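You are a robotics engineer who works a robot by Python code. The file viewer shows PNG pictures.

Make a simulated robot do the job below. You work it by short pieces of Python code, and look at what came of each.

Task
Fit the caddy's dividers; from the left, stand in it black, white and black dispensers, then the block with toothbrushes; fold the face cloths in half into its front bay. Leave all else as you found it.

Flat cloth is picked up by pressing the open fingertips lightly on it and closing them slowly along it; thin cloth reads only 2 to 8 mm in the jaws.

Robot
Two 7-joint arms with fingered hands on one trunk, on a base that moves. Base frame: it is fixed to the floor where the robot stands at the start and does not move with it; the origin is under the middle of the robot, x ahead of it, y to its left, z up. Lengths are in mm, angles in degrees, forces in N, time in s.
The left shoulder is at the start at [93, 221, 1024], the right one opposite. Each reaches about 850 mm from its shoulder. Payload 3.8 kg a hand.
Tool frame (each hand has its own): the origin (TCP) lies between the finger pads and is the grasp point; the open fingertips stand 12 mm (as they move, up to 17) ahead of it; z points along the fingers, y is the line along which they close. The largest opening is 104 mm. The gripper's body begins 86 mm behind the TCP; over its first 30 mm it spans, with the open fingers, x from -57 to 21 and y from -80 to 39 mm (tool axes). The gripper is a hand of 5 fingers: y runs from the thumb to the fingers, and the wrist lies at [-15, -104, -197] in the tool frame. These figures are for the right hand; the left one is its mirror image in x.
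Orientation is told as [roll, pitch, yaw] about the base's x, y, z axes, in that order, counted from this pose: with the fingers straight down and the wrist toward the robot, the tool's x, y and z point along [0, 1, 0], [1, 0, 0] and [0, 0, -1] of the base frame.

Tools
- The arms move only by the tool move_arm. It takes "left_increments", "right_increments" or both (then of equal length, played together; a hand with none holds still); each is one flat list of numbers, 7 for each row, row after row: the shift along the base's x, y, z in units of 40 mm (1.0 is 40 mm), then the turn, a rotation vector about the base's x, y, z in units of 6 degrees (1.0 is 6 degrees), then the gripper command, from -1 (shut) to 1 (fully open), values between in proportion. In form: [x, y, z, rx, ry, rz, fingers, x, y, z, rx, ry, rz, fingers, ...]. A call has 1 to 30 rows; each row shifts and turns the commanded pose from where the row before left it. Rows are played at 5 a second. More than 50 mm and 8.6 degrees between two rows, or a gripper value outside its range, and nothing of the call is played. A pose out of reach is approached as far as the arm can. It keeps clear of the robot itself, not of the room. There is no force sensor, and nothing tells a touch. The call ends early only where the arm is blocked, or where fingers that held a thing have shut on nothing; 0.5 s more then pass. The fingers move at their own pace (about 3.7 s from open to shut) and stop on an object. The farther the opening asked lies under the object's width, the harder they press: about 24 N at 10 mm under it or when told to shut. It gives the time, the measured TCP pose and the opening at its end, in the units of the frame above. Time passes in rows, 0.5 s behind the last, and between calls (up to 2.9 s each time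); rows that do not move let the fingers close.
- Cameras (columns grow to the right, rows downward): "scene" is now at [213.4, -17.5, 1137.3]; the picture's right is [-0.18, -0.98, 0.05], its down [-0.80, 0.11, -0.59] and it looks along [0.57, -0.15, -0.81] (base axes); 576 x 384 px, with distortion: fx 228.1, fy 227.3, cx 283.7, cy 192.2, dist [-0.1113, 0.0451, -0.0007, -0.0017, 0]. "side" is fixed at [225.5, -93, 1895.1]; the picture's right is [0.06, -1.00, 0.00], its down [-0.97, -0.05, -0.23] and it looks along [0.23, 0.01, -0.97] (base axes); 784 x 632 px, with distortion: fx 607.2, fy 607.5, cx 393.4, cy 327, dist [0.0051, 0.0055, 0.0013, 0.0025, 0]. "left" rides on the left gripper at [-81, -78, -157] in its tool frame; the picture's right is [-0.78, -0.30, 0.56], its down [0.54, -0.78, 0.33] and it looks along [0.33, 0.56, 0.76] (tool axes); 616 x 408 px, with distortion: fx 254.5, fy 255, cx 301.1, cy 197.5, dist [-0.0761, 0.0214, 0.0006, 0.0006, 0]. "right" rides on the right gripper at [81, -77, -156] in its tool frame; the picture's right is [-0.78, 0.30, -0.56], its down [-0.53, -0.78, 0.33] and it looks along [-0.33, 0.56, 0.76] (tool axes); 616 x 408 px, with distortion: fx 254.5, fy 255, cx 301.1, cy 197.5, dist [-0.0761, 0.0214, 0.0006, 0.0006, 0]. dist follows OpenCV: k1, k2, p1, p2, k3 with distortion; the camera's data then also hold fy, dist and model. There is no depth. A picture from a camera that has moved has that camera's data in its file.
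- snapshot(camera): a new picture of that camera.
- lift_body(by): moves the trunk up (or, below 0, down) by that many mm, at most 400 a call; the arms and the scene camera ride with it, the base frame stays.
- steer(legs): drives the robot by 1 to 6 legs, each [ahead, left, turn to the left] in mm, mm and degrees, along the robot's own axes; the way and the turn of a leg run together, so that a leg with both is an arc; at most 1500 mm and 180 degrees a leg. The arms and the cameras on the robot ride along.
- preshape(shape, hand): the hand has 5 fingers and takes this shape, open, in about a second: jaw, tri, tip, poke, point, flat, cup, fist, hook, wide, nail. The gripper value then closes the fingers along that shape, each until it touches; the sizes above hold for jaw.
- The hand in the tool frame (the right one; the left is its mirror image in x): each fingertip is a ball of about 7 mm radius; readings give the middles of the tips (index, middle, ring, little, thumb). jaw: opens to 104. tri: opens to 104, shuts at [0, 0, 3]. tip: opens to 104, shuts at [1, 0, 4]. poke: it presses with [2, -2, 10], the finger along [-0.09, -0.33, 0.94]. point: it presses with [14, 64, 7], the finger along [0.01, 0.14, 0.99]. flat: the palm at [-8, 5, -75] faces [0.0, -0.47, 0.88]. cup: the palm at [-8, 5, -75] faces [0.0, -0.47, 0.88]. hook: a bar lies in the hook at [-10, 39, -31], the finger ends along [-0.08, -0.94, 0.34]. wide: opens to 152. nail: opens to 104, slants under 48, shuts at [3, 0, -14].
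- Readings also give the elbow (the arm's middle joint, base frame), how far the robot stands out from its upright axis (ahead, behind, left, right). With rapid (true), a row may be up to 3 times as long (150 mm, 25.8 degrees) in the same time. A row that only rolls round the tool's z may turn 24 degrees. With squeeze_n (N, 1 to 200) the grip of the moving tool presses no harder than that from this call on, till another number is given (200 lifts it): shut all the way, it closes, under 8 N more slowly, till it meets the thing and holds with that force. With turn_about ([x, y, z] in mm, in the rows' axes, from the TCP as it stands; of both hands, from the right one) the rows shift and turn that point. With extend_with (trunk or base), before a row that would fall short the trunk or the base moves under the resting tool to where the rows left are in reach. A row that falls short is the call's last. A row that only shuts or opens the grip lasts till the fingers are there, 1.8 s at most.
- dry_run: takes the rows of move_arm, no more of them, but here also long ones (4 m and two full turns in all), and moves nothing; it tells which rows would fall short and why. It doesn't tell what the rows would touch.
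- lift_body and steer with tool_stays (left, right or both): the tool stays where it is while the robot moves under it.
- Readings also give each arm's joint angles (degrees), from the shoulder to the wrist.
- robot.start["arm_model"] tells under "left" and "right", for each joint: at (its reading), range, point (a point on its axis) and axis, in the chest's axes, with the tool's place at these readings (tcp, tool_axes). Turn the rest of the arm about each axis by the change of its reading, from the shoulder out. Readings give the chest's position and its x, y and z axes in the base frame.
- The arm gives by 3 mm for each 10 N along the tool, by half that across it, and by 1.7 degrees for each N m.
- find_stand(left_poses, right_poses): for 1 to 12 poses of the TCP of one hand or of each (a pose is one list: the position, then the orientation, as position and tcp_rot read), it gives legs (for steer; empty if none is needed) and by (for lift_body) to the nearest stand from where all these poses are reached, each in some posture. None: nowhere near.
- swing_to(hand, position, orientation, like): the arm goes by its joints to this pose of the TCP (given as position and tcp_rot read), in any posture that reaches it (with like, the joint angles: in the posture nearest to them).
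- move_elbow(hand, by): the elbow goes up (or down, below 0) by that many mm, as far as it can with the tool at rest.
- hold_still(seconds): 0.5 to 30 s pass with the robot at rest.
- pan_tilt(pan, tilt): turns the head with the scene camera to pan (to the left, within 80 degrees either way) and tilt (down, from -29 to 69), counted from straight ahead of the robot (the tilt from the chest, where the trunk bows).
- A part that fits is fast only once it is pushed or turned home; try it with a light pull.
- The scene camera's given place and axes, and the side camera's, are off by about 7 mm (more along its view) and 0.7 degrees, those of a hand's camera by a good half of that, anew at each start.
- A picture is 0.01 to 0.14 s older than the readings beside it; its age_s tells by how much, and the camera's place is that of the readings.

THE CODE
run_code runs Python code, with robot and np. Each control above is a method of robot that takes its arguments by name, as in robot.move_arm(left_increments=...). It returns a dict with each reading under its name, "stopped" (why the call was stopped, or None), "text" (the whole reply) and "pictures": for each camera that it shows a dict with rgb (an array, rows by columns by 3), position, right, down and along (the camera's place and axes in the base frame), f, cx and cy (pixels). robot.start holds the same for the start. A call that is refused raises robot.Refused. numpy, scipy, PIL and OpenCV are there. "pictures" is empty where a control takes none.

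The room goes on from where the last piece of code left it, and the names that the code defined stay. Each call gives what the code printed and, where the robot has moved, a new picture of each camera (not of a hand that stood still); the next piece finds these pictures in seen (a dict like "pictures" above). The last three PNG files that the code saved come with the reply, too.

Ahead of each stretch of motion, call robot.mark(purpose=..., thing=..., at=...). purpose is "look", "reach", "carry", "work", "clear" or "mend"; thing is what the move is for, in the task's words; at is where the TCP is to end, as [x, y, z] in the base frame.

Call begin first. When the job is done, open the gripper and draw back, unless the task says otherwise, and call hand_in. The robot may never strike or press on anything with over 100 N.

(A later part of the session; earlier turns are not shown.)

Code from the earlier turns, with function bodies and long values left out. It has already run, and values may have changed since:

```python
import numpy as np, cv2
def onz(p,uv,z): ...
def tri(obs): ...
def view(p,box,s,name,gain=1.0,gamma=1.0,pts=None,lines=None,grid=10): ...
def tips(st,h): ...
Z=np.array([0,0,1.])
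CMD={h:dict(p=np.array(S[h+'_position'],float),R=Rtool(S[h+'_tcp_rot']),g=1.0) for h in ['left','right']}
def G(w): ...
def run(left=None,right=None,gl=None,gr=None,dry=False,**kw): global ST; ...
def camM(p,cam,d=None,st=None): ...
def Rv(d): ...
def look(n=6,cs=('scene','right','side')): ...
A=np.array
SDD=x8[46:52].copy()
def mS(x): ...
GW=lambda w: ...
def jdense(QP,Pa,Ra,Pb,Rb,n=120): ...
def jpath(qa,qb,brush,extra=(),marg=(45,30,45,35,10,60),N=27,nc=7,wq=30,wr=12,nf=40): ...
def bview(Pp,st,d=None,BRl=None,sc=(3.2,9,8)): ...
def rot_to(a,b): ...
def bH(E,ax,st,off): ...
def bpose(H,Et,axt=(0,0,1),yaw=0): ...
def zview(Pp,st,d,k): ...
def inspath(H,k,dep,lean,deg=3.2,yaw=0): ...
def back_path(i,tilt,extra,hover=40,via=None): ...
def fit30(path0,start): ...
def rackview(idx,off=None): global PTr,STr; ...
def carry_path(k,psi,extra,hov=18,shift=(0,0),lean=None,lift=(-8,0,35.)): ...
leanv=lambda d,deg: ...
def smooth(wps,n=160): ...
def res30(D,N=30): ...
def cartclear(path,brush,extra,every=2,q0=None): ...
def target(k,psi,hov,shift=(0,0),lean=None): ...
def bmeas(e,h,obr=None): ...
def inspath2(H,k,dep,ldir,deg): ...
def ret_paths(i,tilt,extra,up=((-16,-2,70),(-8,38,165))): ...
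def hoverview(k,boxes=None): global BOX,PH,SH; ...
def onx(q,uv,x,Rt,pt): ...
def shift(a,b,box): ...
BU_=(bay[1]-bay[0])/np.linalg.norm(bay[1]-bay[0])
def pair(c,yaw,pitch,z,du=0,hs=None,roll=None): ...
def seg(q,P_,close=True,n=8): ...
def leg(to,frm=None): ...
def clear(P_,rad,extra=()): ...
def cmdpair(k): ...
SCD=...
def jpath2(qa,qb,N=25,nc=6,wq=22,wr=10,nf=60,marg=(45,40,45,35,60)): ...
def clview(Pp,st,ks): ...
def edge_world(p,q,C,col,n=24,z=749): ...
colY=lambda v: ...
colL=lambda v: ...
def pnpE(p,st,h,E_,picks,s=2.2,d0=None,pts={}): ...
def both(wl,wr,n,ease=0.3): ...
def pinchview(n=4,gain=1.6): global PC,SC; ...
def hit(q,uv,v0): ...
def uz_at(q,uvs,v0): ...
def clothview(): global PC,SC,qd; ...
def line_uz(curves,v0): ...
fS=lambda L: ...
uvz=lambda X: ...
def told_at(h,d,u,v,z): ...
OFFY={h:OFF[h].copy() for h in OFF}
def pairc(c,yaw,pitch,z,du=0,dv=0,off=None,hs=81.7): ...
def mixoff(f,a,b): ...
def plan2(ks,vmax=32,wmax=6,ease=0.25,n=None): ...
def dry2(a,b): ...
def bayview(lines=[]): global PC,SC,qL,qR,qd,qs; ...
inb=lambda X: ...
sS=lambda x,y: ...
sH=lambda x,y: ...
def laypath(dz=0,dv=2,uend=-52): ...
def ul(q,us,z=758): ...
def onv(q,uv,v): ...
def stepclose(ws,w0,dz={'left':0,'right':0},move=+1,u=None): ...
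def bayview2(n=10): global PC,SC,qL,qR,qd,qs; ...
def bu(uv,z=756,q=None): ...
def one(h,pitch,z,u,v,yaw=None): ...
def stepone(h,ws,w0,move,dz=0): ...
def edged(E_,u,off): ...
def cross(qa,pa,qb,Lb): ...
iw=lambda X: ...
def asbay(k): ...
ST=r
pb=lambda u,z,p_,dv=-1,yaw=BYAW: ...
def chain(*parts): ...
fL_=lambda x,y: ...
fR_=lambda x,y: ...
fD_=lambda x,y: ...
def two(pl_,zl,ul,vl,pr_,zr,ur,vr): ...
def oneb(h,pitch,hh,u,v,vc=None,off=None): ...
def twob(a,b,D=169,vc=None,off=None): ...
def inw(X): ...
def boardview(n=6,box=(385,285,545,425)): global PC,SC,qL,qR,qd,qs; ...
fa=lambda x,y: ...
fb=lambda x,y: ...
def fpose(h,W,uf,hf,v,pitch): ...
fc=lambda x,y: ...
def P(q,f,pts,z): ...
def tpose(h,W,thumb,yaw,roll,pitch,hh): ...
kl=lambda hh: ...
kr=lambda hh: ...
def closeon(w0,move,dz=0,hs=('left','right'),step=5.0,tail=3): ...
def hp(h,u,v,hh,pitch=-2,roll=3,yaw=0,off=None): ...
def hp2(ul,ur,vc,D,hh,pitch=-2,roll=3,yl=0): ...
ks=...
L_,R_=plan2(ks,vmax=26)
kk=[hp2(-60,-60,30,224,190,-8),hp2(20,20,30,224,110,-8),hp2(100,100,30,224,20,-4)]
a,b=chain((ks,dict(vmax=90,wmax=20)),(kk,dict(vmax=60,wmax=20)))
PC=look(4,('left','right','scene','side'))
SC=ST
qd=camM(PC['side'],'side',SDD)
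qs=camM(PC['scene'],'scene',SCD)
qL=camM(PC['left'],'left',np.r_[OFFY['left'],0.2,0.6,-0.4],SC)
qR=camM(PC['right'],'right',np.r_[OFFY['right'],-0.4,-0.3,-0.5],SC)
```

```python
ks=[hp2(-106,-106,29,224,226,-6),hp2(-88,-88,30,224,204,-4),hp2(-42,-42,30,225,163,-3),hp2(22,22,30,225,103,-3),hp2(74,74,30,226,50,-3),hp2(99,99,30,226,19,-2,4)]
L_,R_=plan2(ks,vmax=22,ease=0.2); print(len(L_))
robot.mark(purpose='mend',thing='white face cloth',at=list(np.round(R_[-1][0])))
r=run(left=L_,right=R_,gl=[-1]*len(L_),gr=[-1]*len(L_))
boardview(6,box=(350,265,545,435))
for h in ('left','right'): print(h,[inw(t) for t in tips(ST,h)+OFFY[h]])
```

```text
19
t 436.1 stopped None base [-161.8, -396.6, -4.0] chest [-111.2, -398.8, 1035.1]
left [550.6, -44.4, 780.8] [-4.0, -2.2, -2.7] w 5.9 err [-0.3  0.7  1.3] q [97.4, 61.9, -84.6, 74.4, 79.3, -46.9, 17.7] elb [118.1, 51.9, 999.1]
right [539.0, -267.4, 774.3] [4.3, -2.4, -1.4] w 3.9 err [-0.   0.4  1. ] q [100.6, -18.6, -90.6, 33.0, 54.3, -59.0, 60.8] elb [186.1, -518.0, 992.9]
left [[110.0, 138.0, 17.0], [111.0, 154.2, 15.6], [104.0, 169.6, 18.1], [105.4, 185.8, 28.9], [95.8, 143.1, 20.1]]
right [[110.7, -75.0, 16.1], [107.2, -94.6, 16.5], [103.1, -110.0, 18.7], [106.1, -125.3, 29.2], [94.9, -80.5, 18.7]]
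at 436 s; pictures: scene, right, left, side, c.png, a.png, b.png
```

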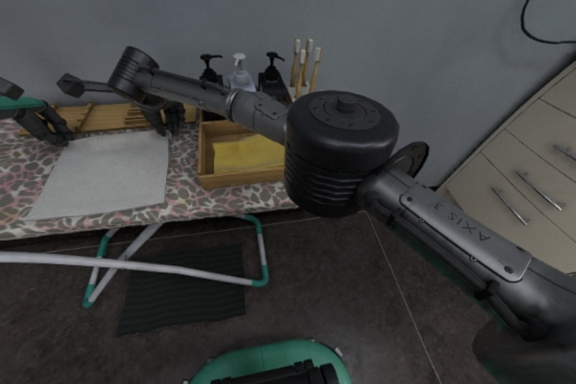

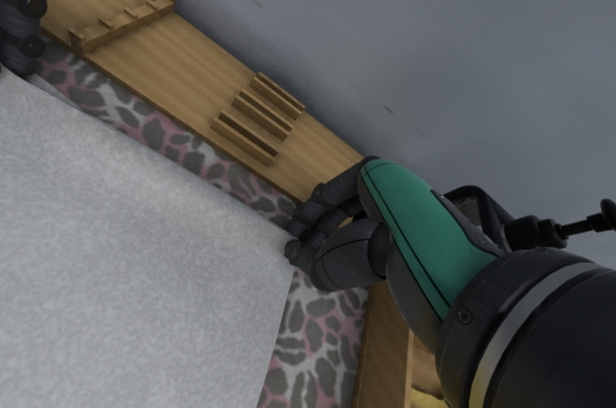

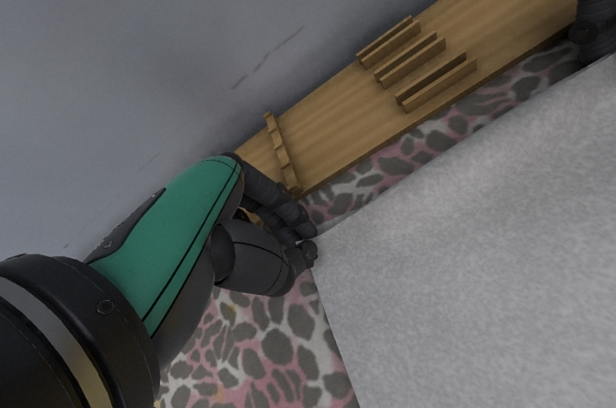

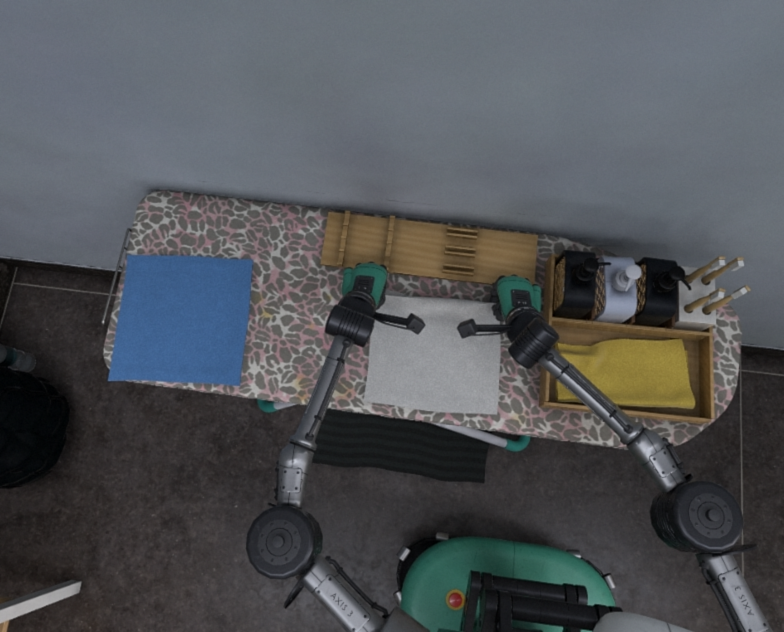

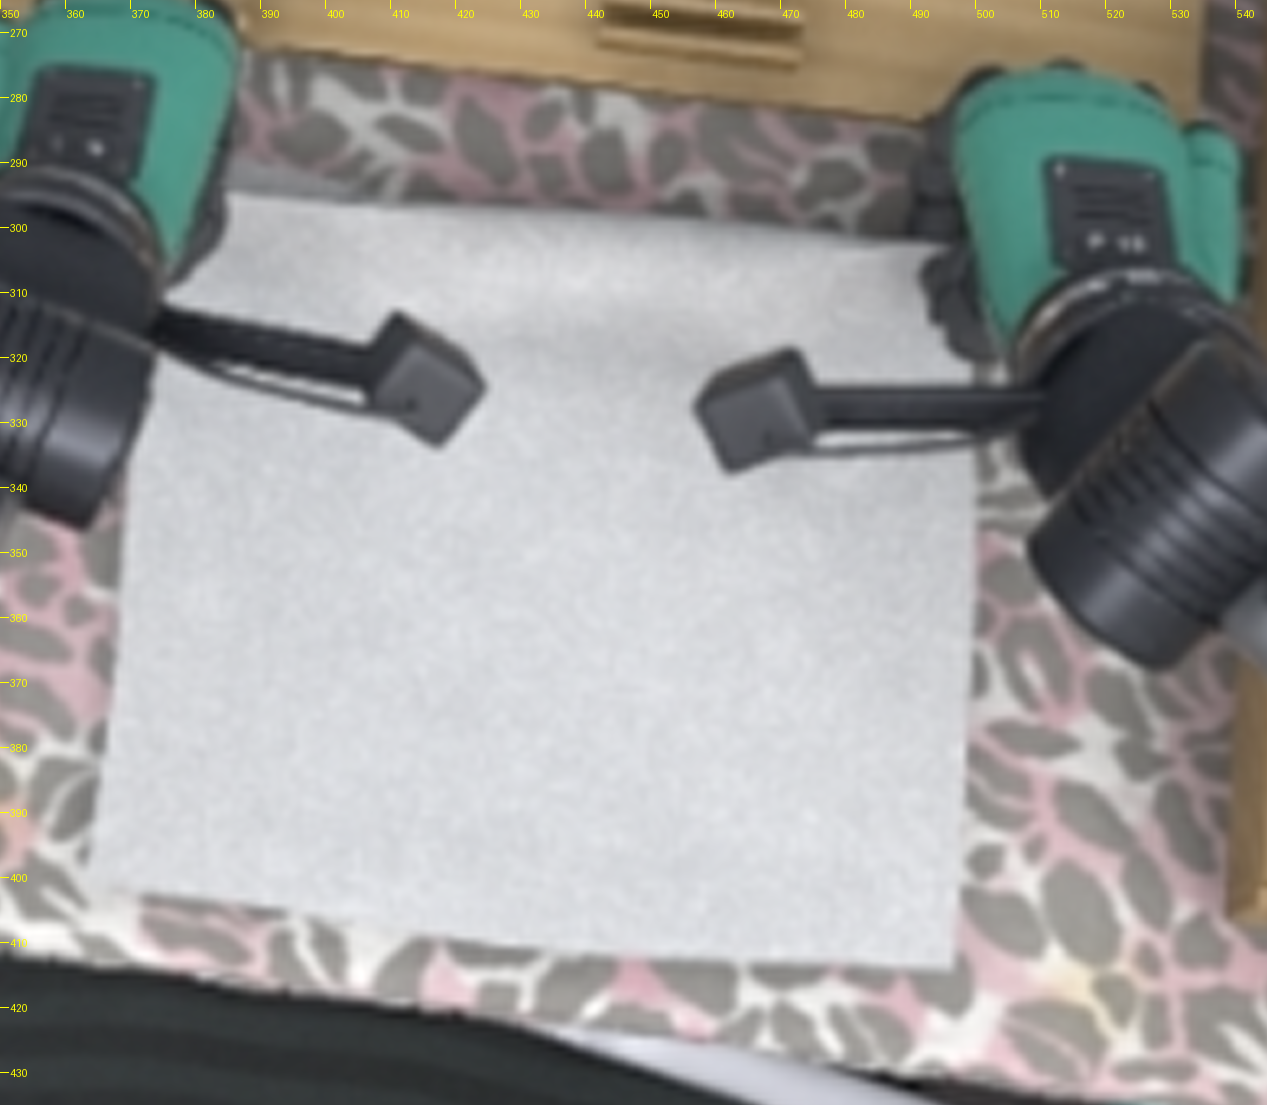

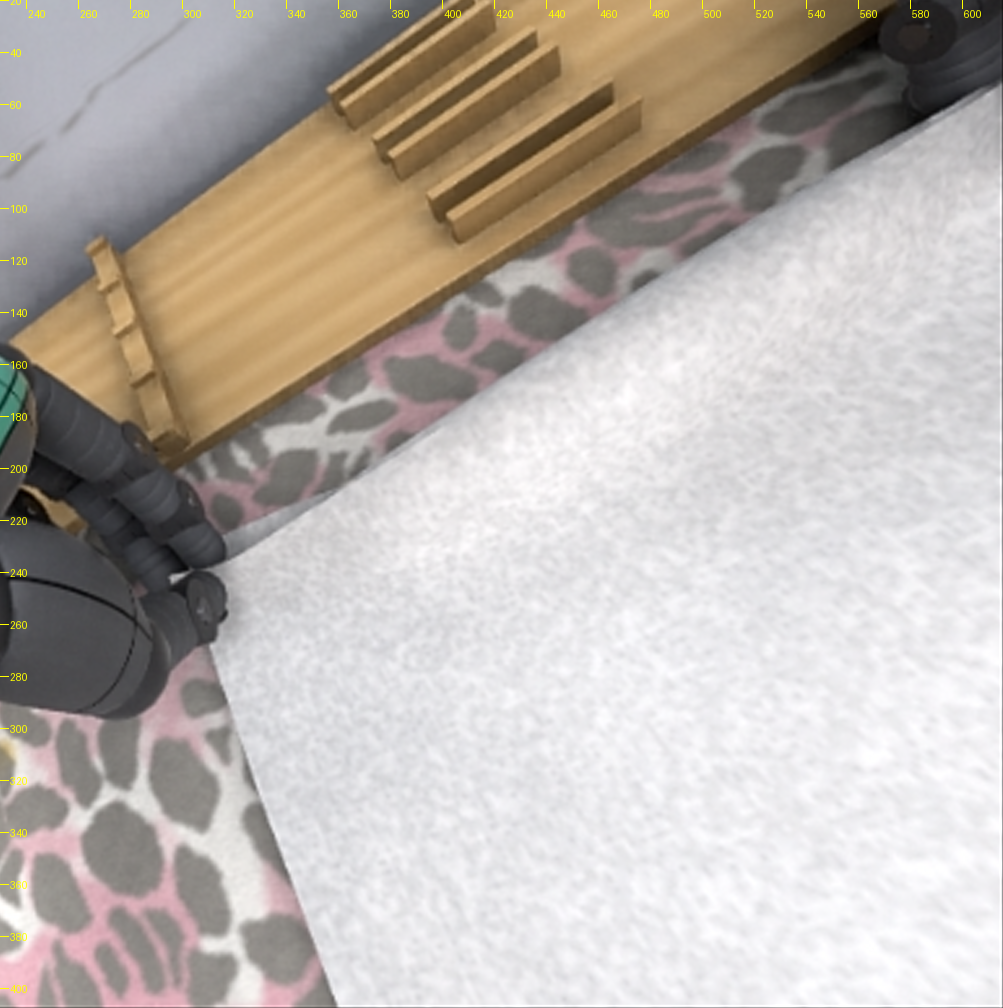

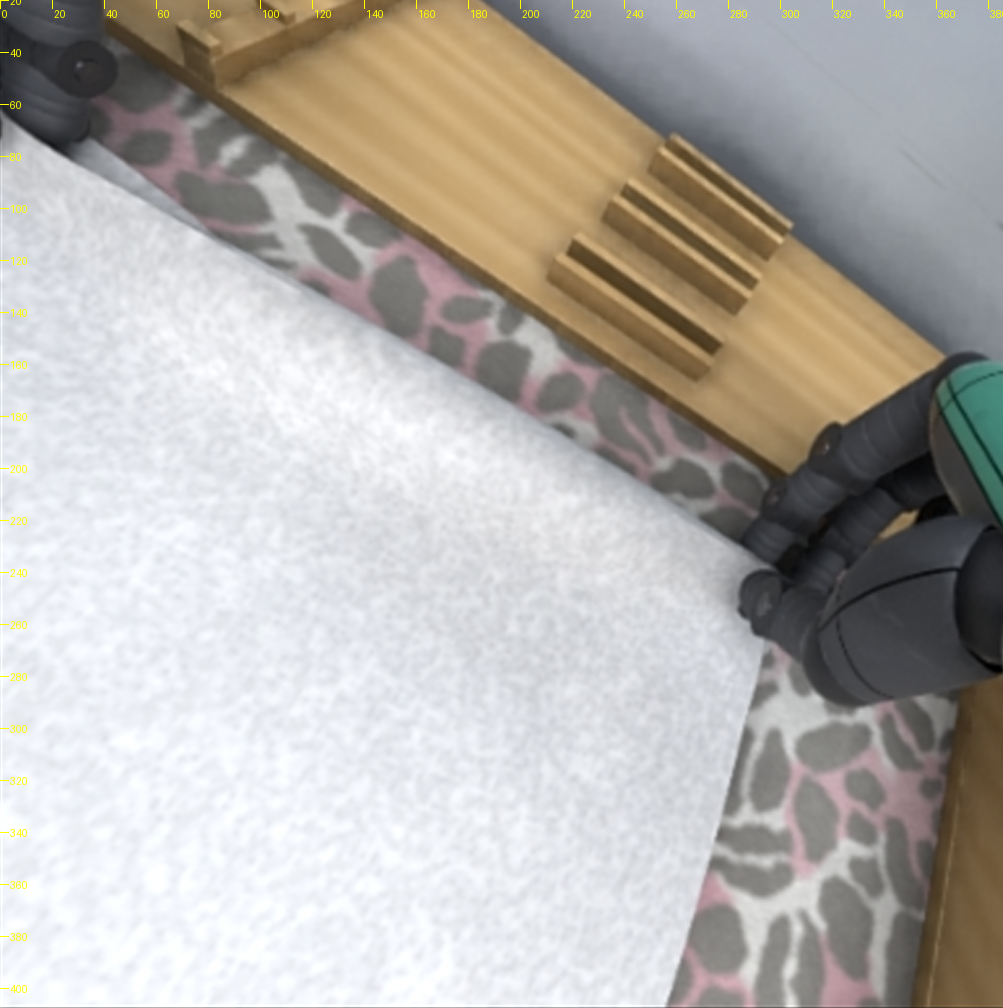

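```python
fc=lambda x,y:(350+x/6.5,265+y/6.5)
print('front',P(qd,fc,[(145,891),(280,908),(440,935),(600,955),(760,962),(950,969)],749))
print('left',P(qd,fc,[(125,520),(113,690),(100,790),(90,865)],749))
print('right',P(qd,fc,[(975,480),(975,600),(968,770),(958,900),(950,969)],749))
print('scene',[inw(onz(qs,uv,749)) for uv in [(28,218),(164,203.5)]])
print('L side',P(qL,fa,[(212,660),(260,800),(336,1005)],749),'R side',P(qR,fb,[(755,680),(715,830),(667,1005)],749))
view(qs,(10,120,190,230),7,'a.png',gain=1.7,gamma=0.9,grid=20)
```

```text
front [[-105.8, 134.4], [-106.7, 95.0], [-109.7, 48.2], [-110.7, 1.8], [-108.0, -44.2], [-104.4, -98.7]]
left [[2.5, 152.3], [-48.3, 150.2], [-78.0, 150.7], [-100.0, 151.1]]
right [[40.1, -97.2], [4.0, -99.4], [-46.4, -100.4], [-84.4, -99.8], [-104.4, -98.7]]
scene [[-103.5, 147.7, 2.0], [-110.0, -101.7, 2.0]]
L side [[81.7, 152.2], [41.3, 152.2], [-5.4, 150.9]] R side [[76.5, -93.5], [33.7, -96.4], [-6.3, -98.7]]
at 436 s; pictures: a.png
```

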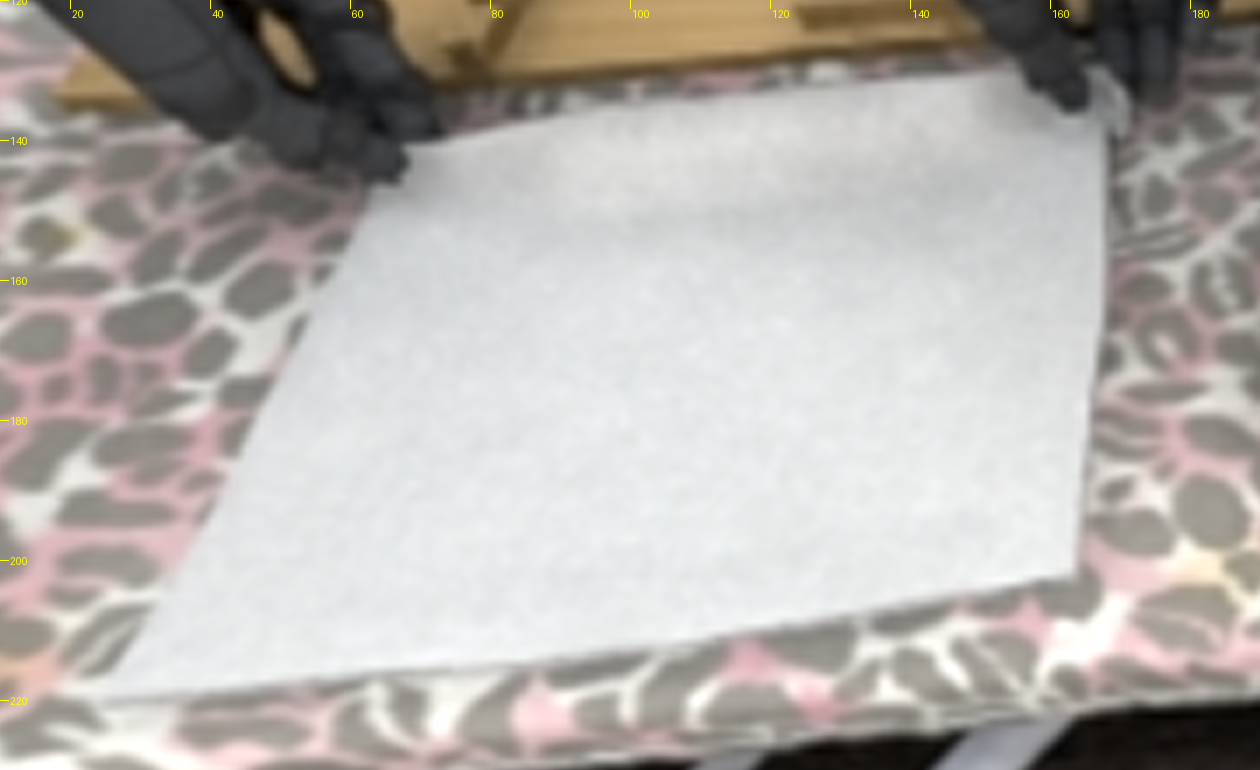

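```python
pl,Rl=CMD['left']['p'].copy(),CMD['left']['R'].copy(); pr,Rr=CMD['right']['p'].copy(),CMD['right']['R'].copy()
ws=[14,20,25,25]; sh=[3,7,10,11]; dz=[-2,-3.5,-3.5,-3]
L_=[(pl+BU_*s+Z*d,Rl) for s,d in zip(sh,dz)]; R_=[(pr+BU_*s+Z*d,Rr) for s,d in zip(sh,dz)]
sv={h:dict(CMD[h]) for h in CMD}
CMD['left']['p']=L_[-1][0]; CMD['right']['p']=R_[-1][0]
UM,VM=22.5,26
ks=[hp2(110,110,30,226,52,-2,4),hp2(72,72,28,196,60,-2,7),hp2(UM,UM,VM,164.6,38,-1.7,9)]
a,b=plan2(ks,vmax=24); CMD.update(sv)
L_+=a; R_+=b; ws+=[25,25,30]+[38]*(len(a)-3)
robot.mark(purpose='mend',thing='white face cloth',at=list(np.round(R_[-1][0])))
r=run(left=L_,right=R_,gl=[G(w) for w in ws],gr=[GW(w) for w in ws])
boardview(6,box=(350,265,545,435))
for h in ('left','right'): print(h,[inw(t) for t in tips(ST,h)+OFFY[h]])
```

```text
t 439.0 stopped None base [-161.8, -396.6, -4.0] chest [-111.5, -398.8, 1036.5]
left [473.2, -75.9, 799.1] [-9.3, -1.9, -2.3] w 38.4 err [0.2 0.7 0.6] q [95.3, 76.0, -82.4, 97.8, 76.7, -47.8, 30.2] elb [54.8, 89.1, 1009.1]
right [463.3, -237.1, 793.0] [9.3, -2.1, -1.8] w 36.1 err [-0.4  0.8  0.7] q [102.6, -7.5, -92.1, 64.1, 50.4, -67.7, 81.4] elb [200.8, -572.7, 1001.8]
left [[48.1, 102.3, 36.3], [48.6, 119.4, 34.3], [49.2, 136.7, 35.2], [51.6, 152.2, 44.6], [-3.9, 108.7, 35.2]]
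right [[47.5, -47.9, 36.6], [48.3, -65.2, 33.6], [48.9, -81.6, 35.2], [51.4, -99.1, 44.6], [-4.8, -55.0, 35.5]]
at 439 s; pictures: scene, right, left, side, c.png, a.png, b.png
```

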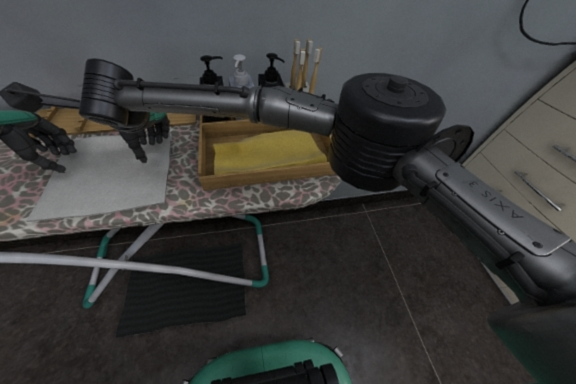

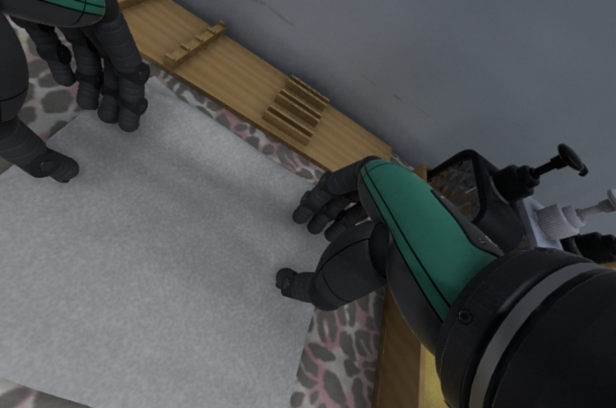

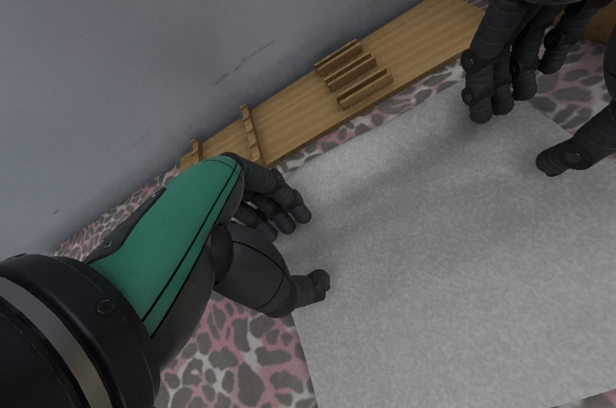

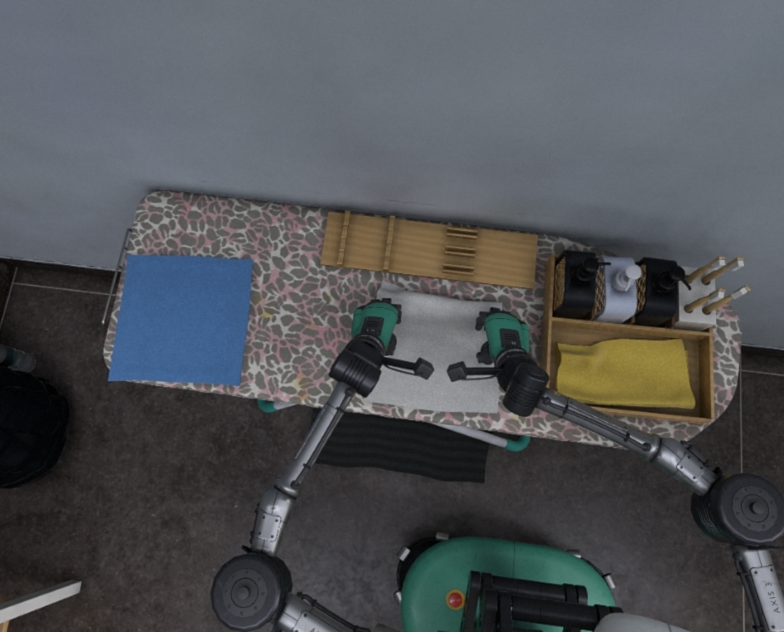

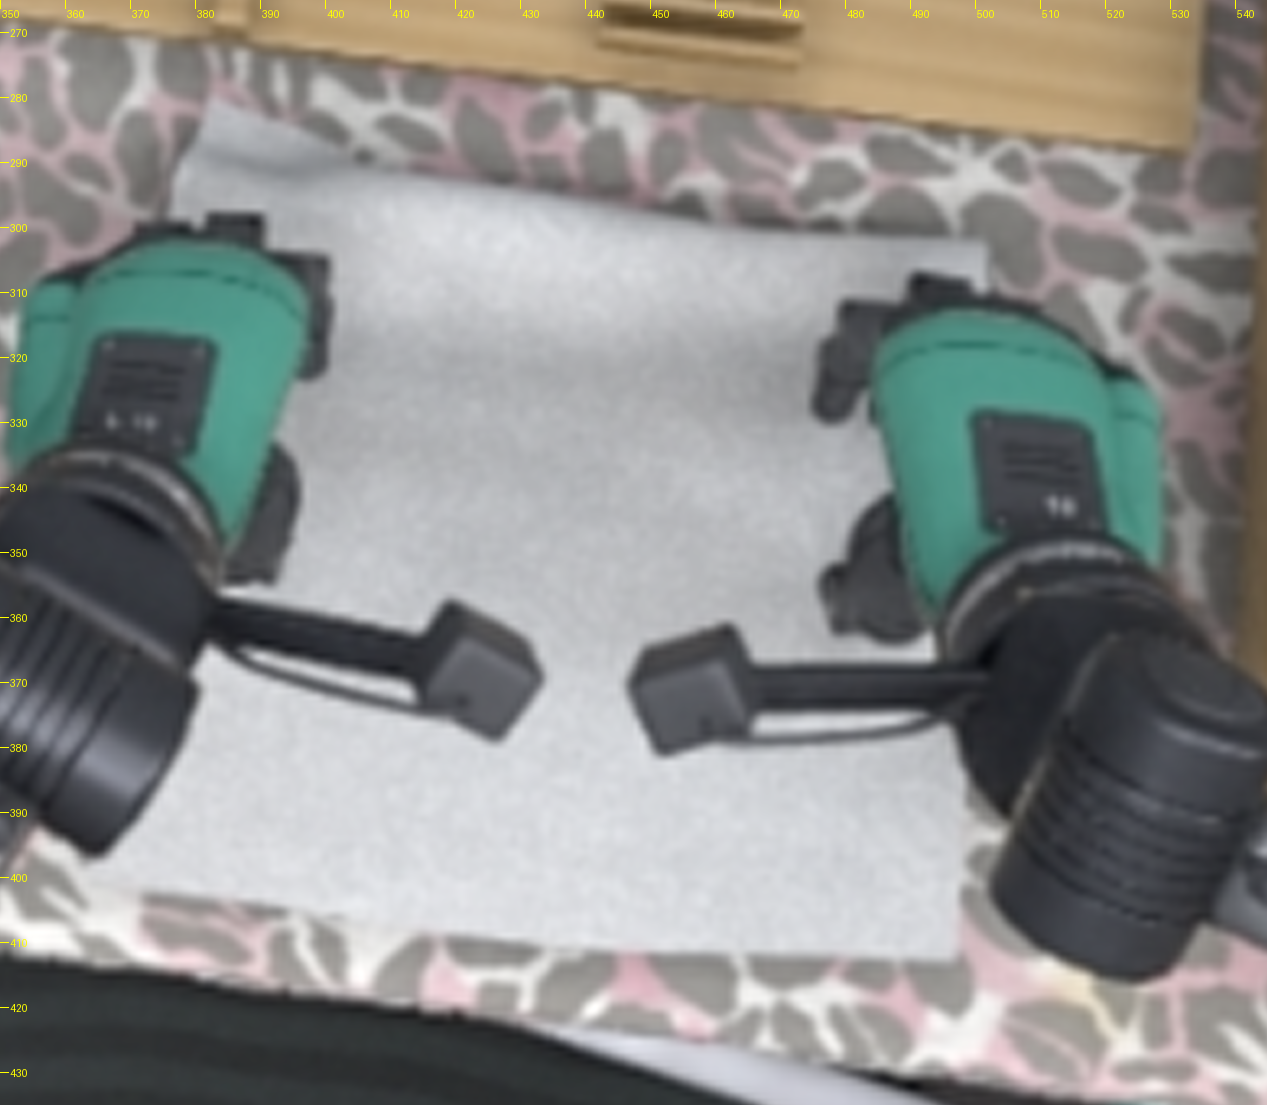

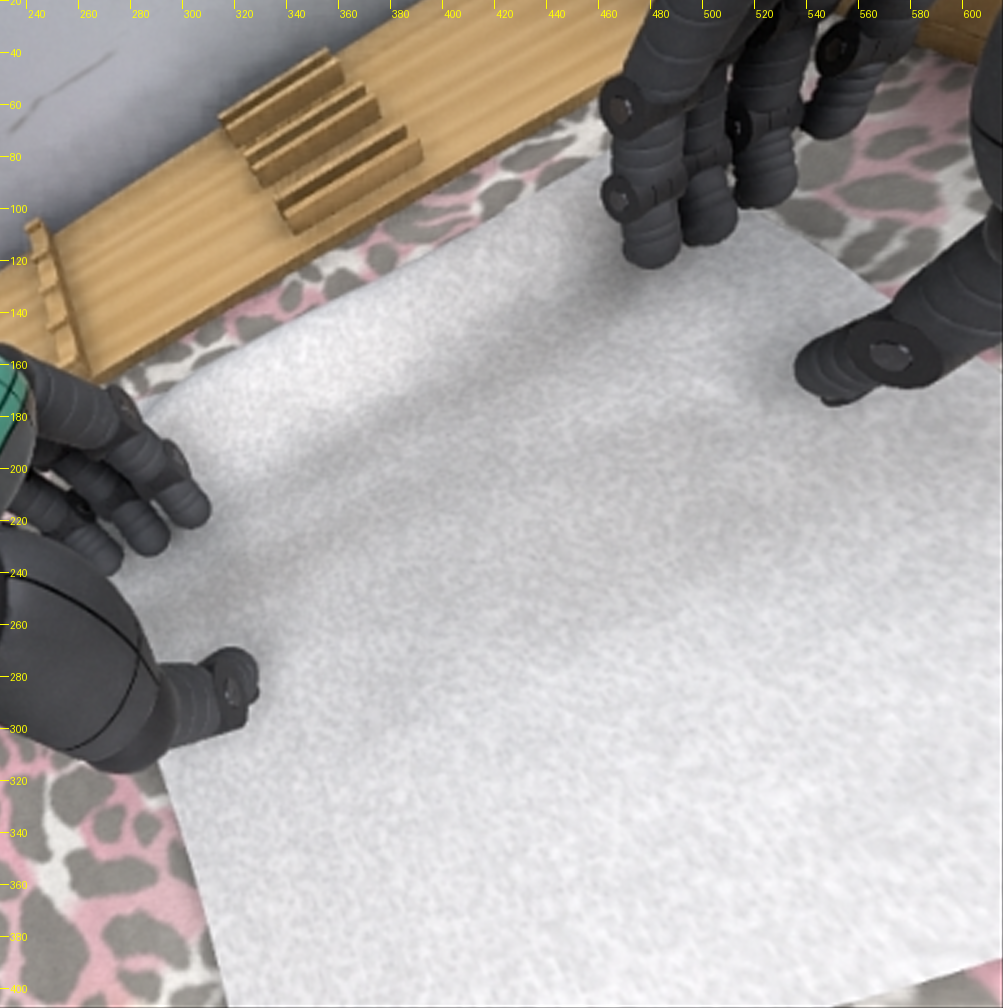

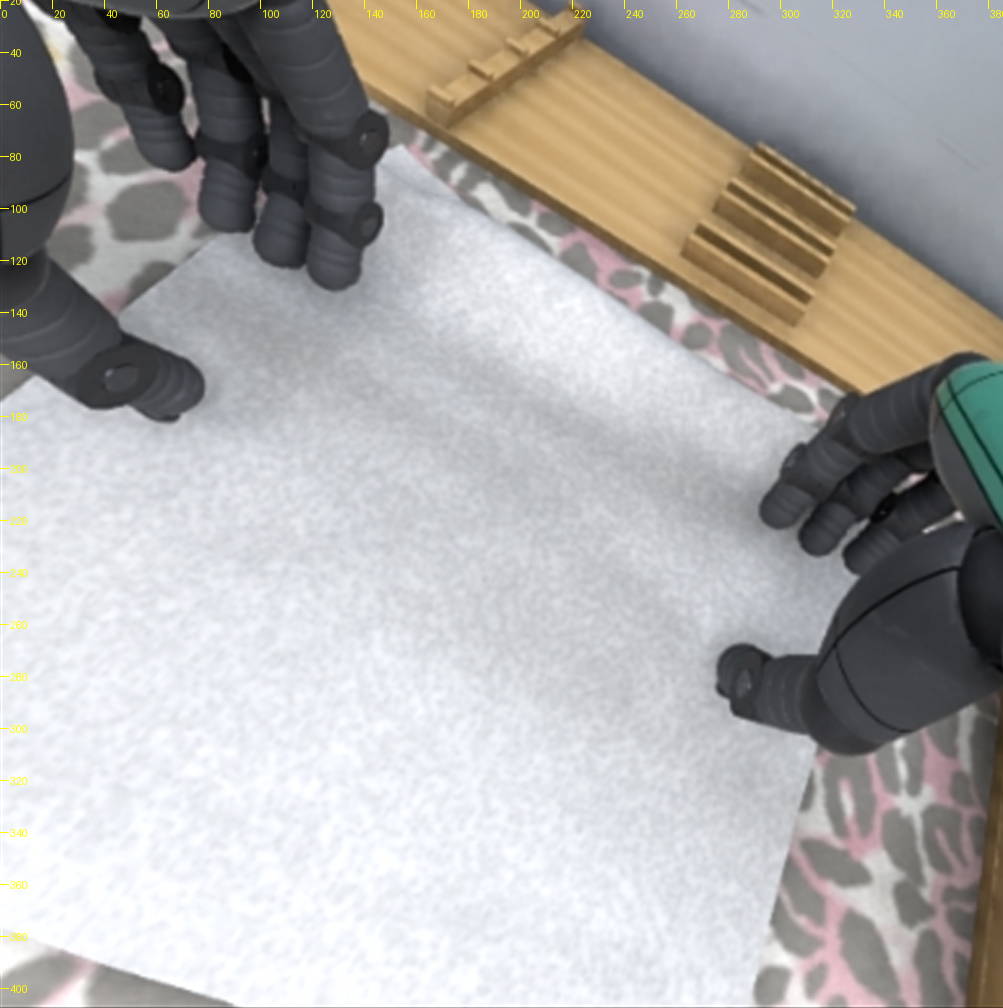

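```python
print('front side cam',P(qd,fc,[(145,891),(280,908),(440,934),(600,951),(760,956),(860,958),(953,960)],749))
print('front L cam',P(qL,fa,[(840,1005),(1000,958)],749),'R cam',P(qR,fb,[(30,935),(130,972),(235,1004)],749))
print('L side',P(qL,fa,[(160,765),(195,870),(228,1005)],749),'R side',P(qR,fb,[(815,750),(778,880),(752,1005)],749))
print('R side from L',P(qL,fa,[(760,213),(890,303)],749),'L side from R',P(qR,fb,[(228,235),(120,315),(10,390)],749))
print('rear-left corner',inw(tri([(qd,A(fc(212,97))),(qR,A(fb(402,144)))])[0]))
```

```text
front side cam [[-105.8, 134.4], [-106.7, 95.0], [-109.5, 48.3], [-109.6, 1.9], [-106.3, -44.1], [-103.9, -72.8], [-101.8, -99.4]]
front L cam [[-109.3, 19.6], [-108.3, -8.8]] R cam [[-108.7, 58.5], [-109.8, 38.9], [-109.8, 17.6]]
L side [[-11.9, 149.5], [-43.3, 147.4], [-76.5, 148.7]] R side [[-6.7, -99.5], [-47.0, -98.6], [-78.5, -100.8]]
R side from L [[61.8, -97.9], [16.4, -98.2]] L side from R [[57.7, 150.1], [16.2, 149.2], [-15.9, 149.4]]
rear-left corner [135.6, 140.8, 0.8]
at 439 s; pictures: none, as the robot has not moved
```

```python
kp=lambda hh:hp2(22.5,23.6,25,164.6,hh,-1.7,9)
a,b=chain(([kp(23)],dict(n=2,ease=0.01)),([kp(14.3)],dict(n=3,ease=0.3)))
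robot.mark(purpose='mend',thing='white face cloth',at=list(np.round(b[-1][0])))
r=run(left=a,right=b,gl=[G(38)]*len(a),gr=[GW(38)]*len(a))
for h in ('left','right'): print(h,[inw(t) for t in tips(ST,h)+OFFY[h]])
ez={h:ST[h+'_position'][2]-CMD[h]['p'][2] for h in CMD}; print(ez)
if all(0.9<e<4 for e in ez.values()):
    r=closeon(38,-1,{h:float(np.clip(ez[h]-2.6,-1.2,0.5)) for h in ez})
    for h in ('left','right'): print(h,[inw(t) for t in tips(ST,h)+OFFY[h]])
boardview(5,box=(350,265,545,435))
```

```text
t 440.3 stopped None base [-161.8, -396.6, -4.0] chest [-112.0, -398.9, 1036.6]
left [473.0, -76.4, 777.5] [-9.3, -2.0, -2.3] w 38.6 err [0.  1.2 2.7] q [92.9, 75.5, -83.1, 97.2, 75.1, -44.9, 31.0] elb [57.0, 88.1, 1003.9]
right [464.6, -238.7, 770.8] [9.3, -2.1, -1.8] w 36.3 err [-0.2  0.3  2.2] q [100.2, -7.6, -93.2, 63.0, 48.5, -65.8, 81.8] elb [199.0, -572.0, 990.0]
left [[47.9, 101.8, 14.7], [48.4, 118.9, 12.8], [49.0, 136.2, 13.6], [51.4, 151.7, 23.0], [-4.1, 108.2, 13.6]]
right [[48.9, -49.5, 14.4], [49.6, -66.7, 11.4], [50.4, -83.3, 12.3], [52.8, -100.6, 22.4], [-3.5, -56.6, 13.3]]
{'left': np.float64(2.7000000000000455), 'right': np.float64(2.2000000000000455)}
t 442.7 stopped None base [-161.8, -396.6, -4.0] chest [-112.2, -398.9, 1037.3]
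left [454.9, -76.9, 777.0] [-9.1, -1.7, -2.4] w 0.0 err [-0.1 -0.1  2.1] q [92.2, 78.5, -83.1, 101.4, 74.1, -45.0, 32.6] elb [42.9, 94.0, 1006.9]
right [446.9, -237.3, 770.9] [9.4, -2.2, -1.8] w 10.8 err [0.1 1.1 2.7] q [98.3, -5.9, -91.1, 68.3, 44.9, -69.1, 83.8] elb [199.2, -581.2, 981.9]
left [[8.1, 102.1, 13.2], [7.4, 118.1, 10.4], [3.8, 135.7, 11.5], [6.3, 150.3, 22.1], [3.6, 108.4, 12.8]]
right [[20.1, -50.6, 13.8], [19.3, -66.4, 11.8], [16.0, -84.0, 11.7], [17.1, -99.2, 21.7], [4.0, -54.8, 17.8]]
at 443 s; pictures: scene, right, left, side, c.png, a.png, b.png
```

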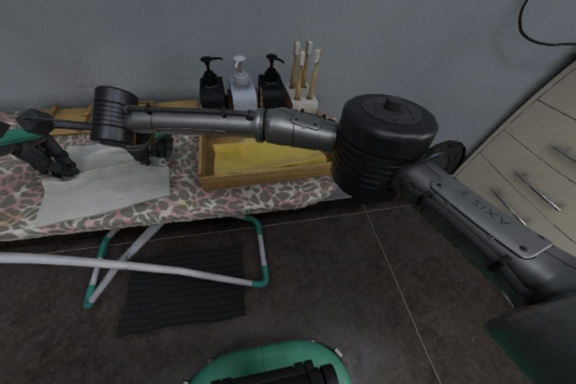

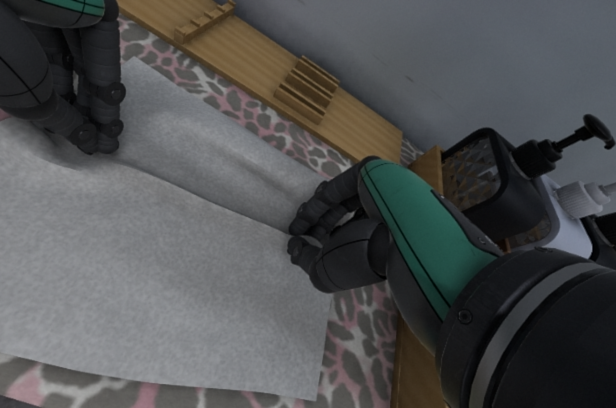

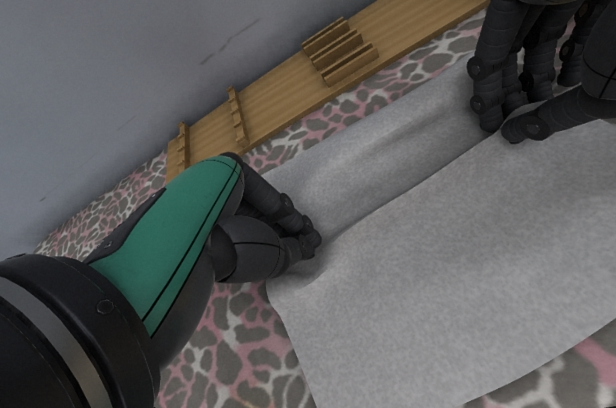

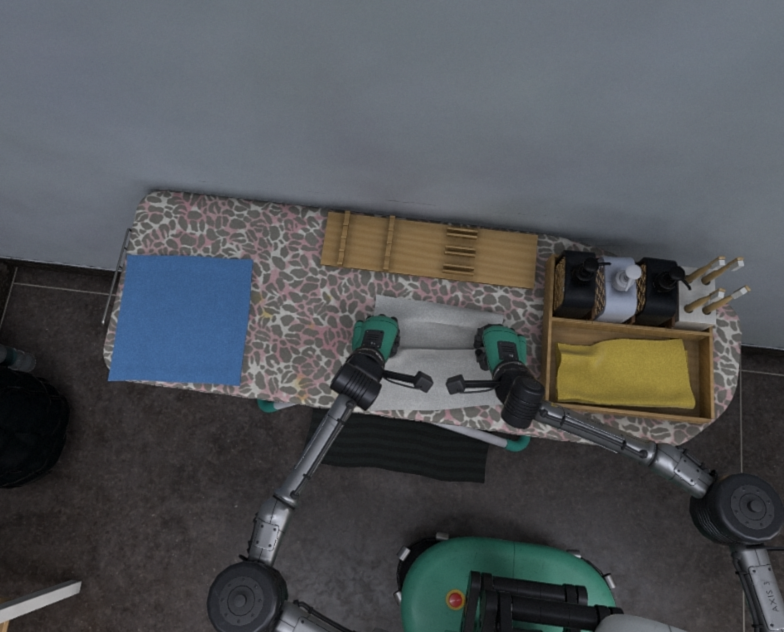

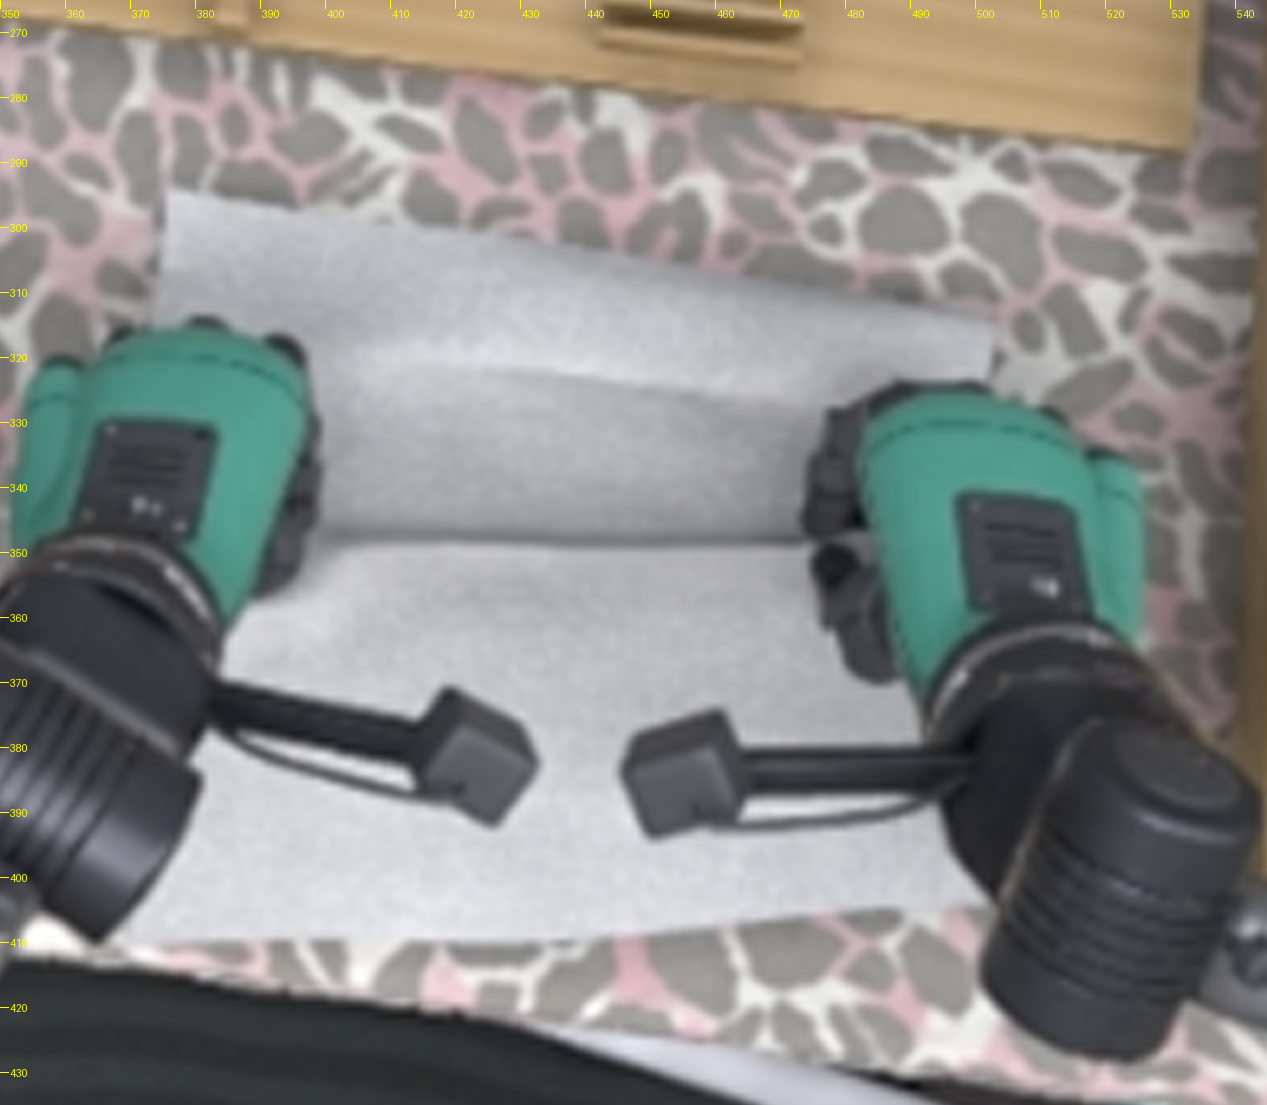

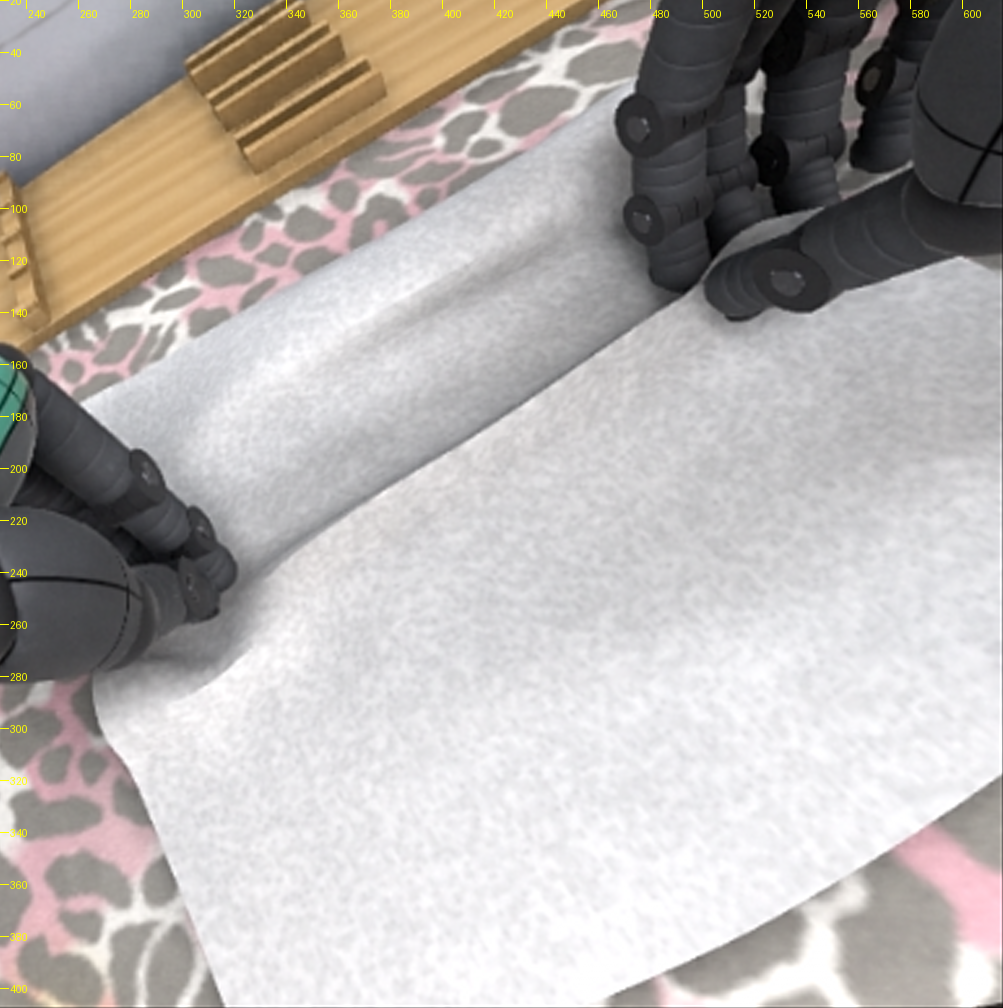

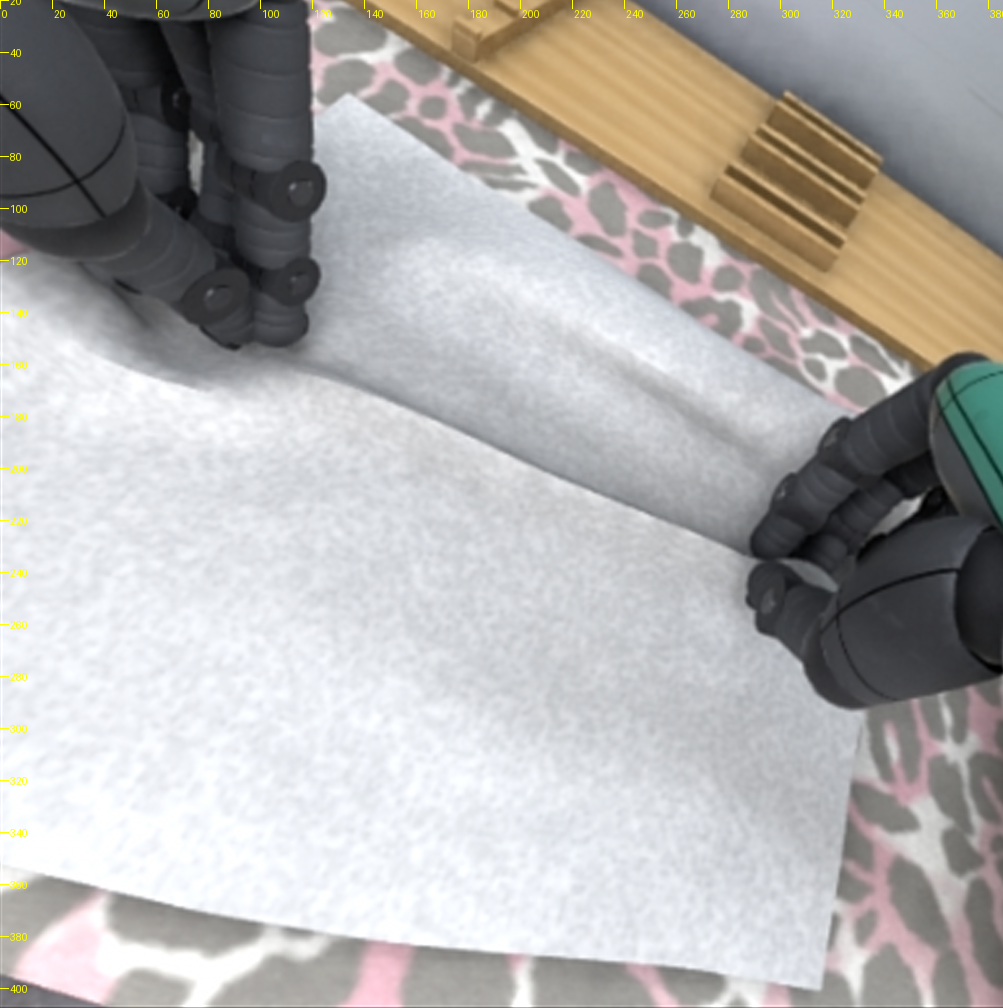

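```python
def lpose(W,uf,hf,v,pitch,h='left',roll=9):
    p,R=hp(h,0,v,20,pitch,roll); t=A([11 if h=='left' else -11.3,(max(W,0)+15)/2,4.0]); c=inw(p+OFFY[h]+R@t)
    return (p+BU_*(uf-c[0])+Z*(hf-c[2]),R)
vL=inw(CMD['left']['p']+OFFY['left'])[1]; print(vL)
Ws=[0,0,14,20,26,32,38,42,42]; hf=[22,33,38,38,38,38,38,37,36]
L_=[lpose(W,9,x,vL,-2-0.3*i) for i,(W,x) in enumerate(zip(Ws,hf))]
robot.mark(purpose='mend',thing='white face cloth',at=list(np.round(L_[-1][0])))
r=run(left=L_,gl=[G(w) for w in Ws])
print([inw(t) for t in tips(ST,'left')+OFFY['left']])
boardview(6,box=(350,265,545,435))
```

```text
107.3
t 445.1 stopped None base [-161.8, -396.6, -4.0] chest [-112.2, -398.8, 1037.4]
left [430.4, -75.0, 801.1] [-9.0, -4.4, -2.2] w 38.7 err [-0.2  0.8  1.1] q [92.2, 85.1, -81.3, 109.6, 72.1, -44.6, 35.4] elb [12.1, 104.2, 1015.9]
[[8.7, 101.6, 39.9], [8.2, 118.3, 36.6], [8.3, 135.4, 38.0], [9.6, 151.1, 47.9], [-49.2, 108.5, 35.2]]
at 445 s; pictures: scene, right, left, side, c.png, a.png, b.png
```

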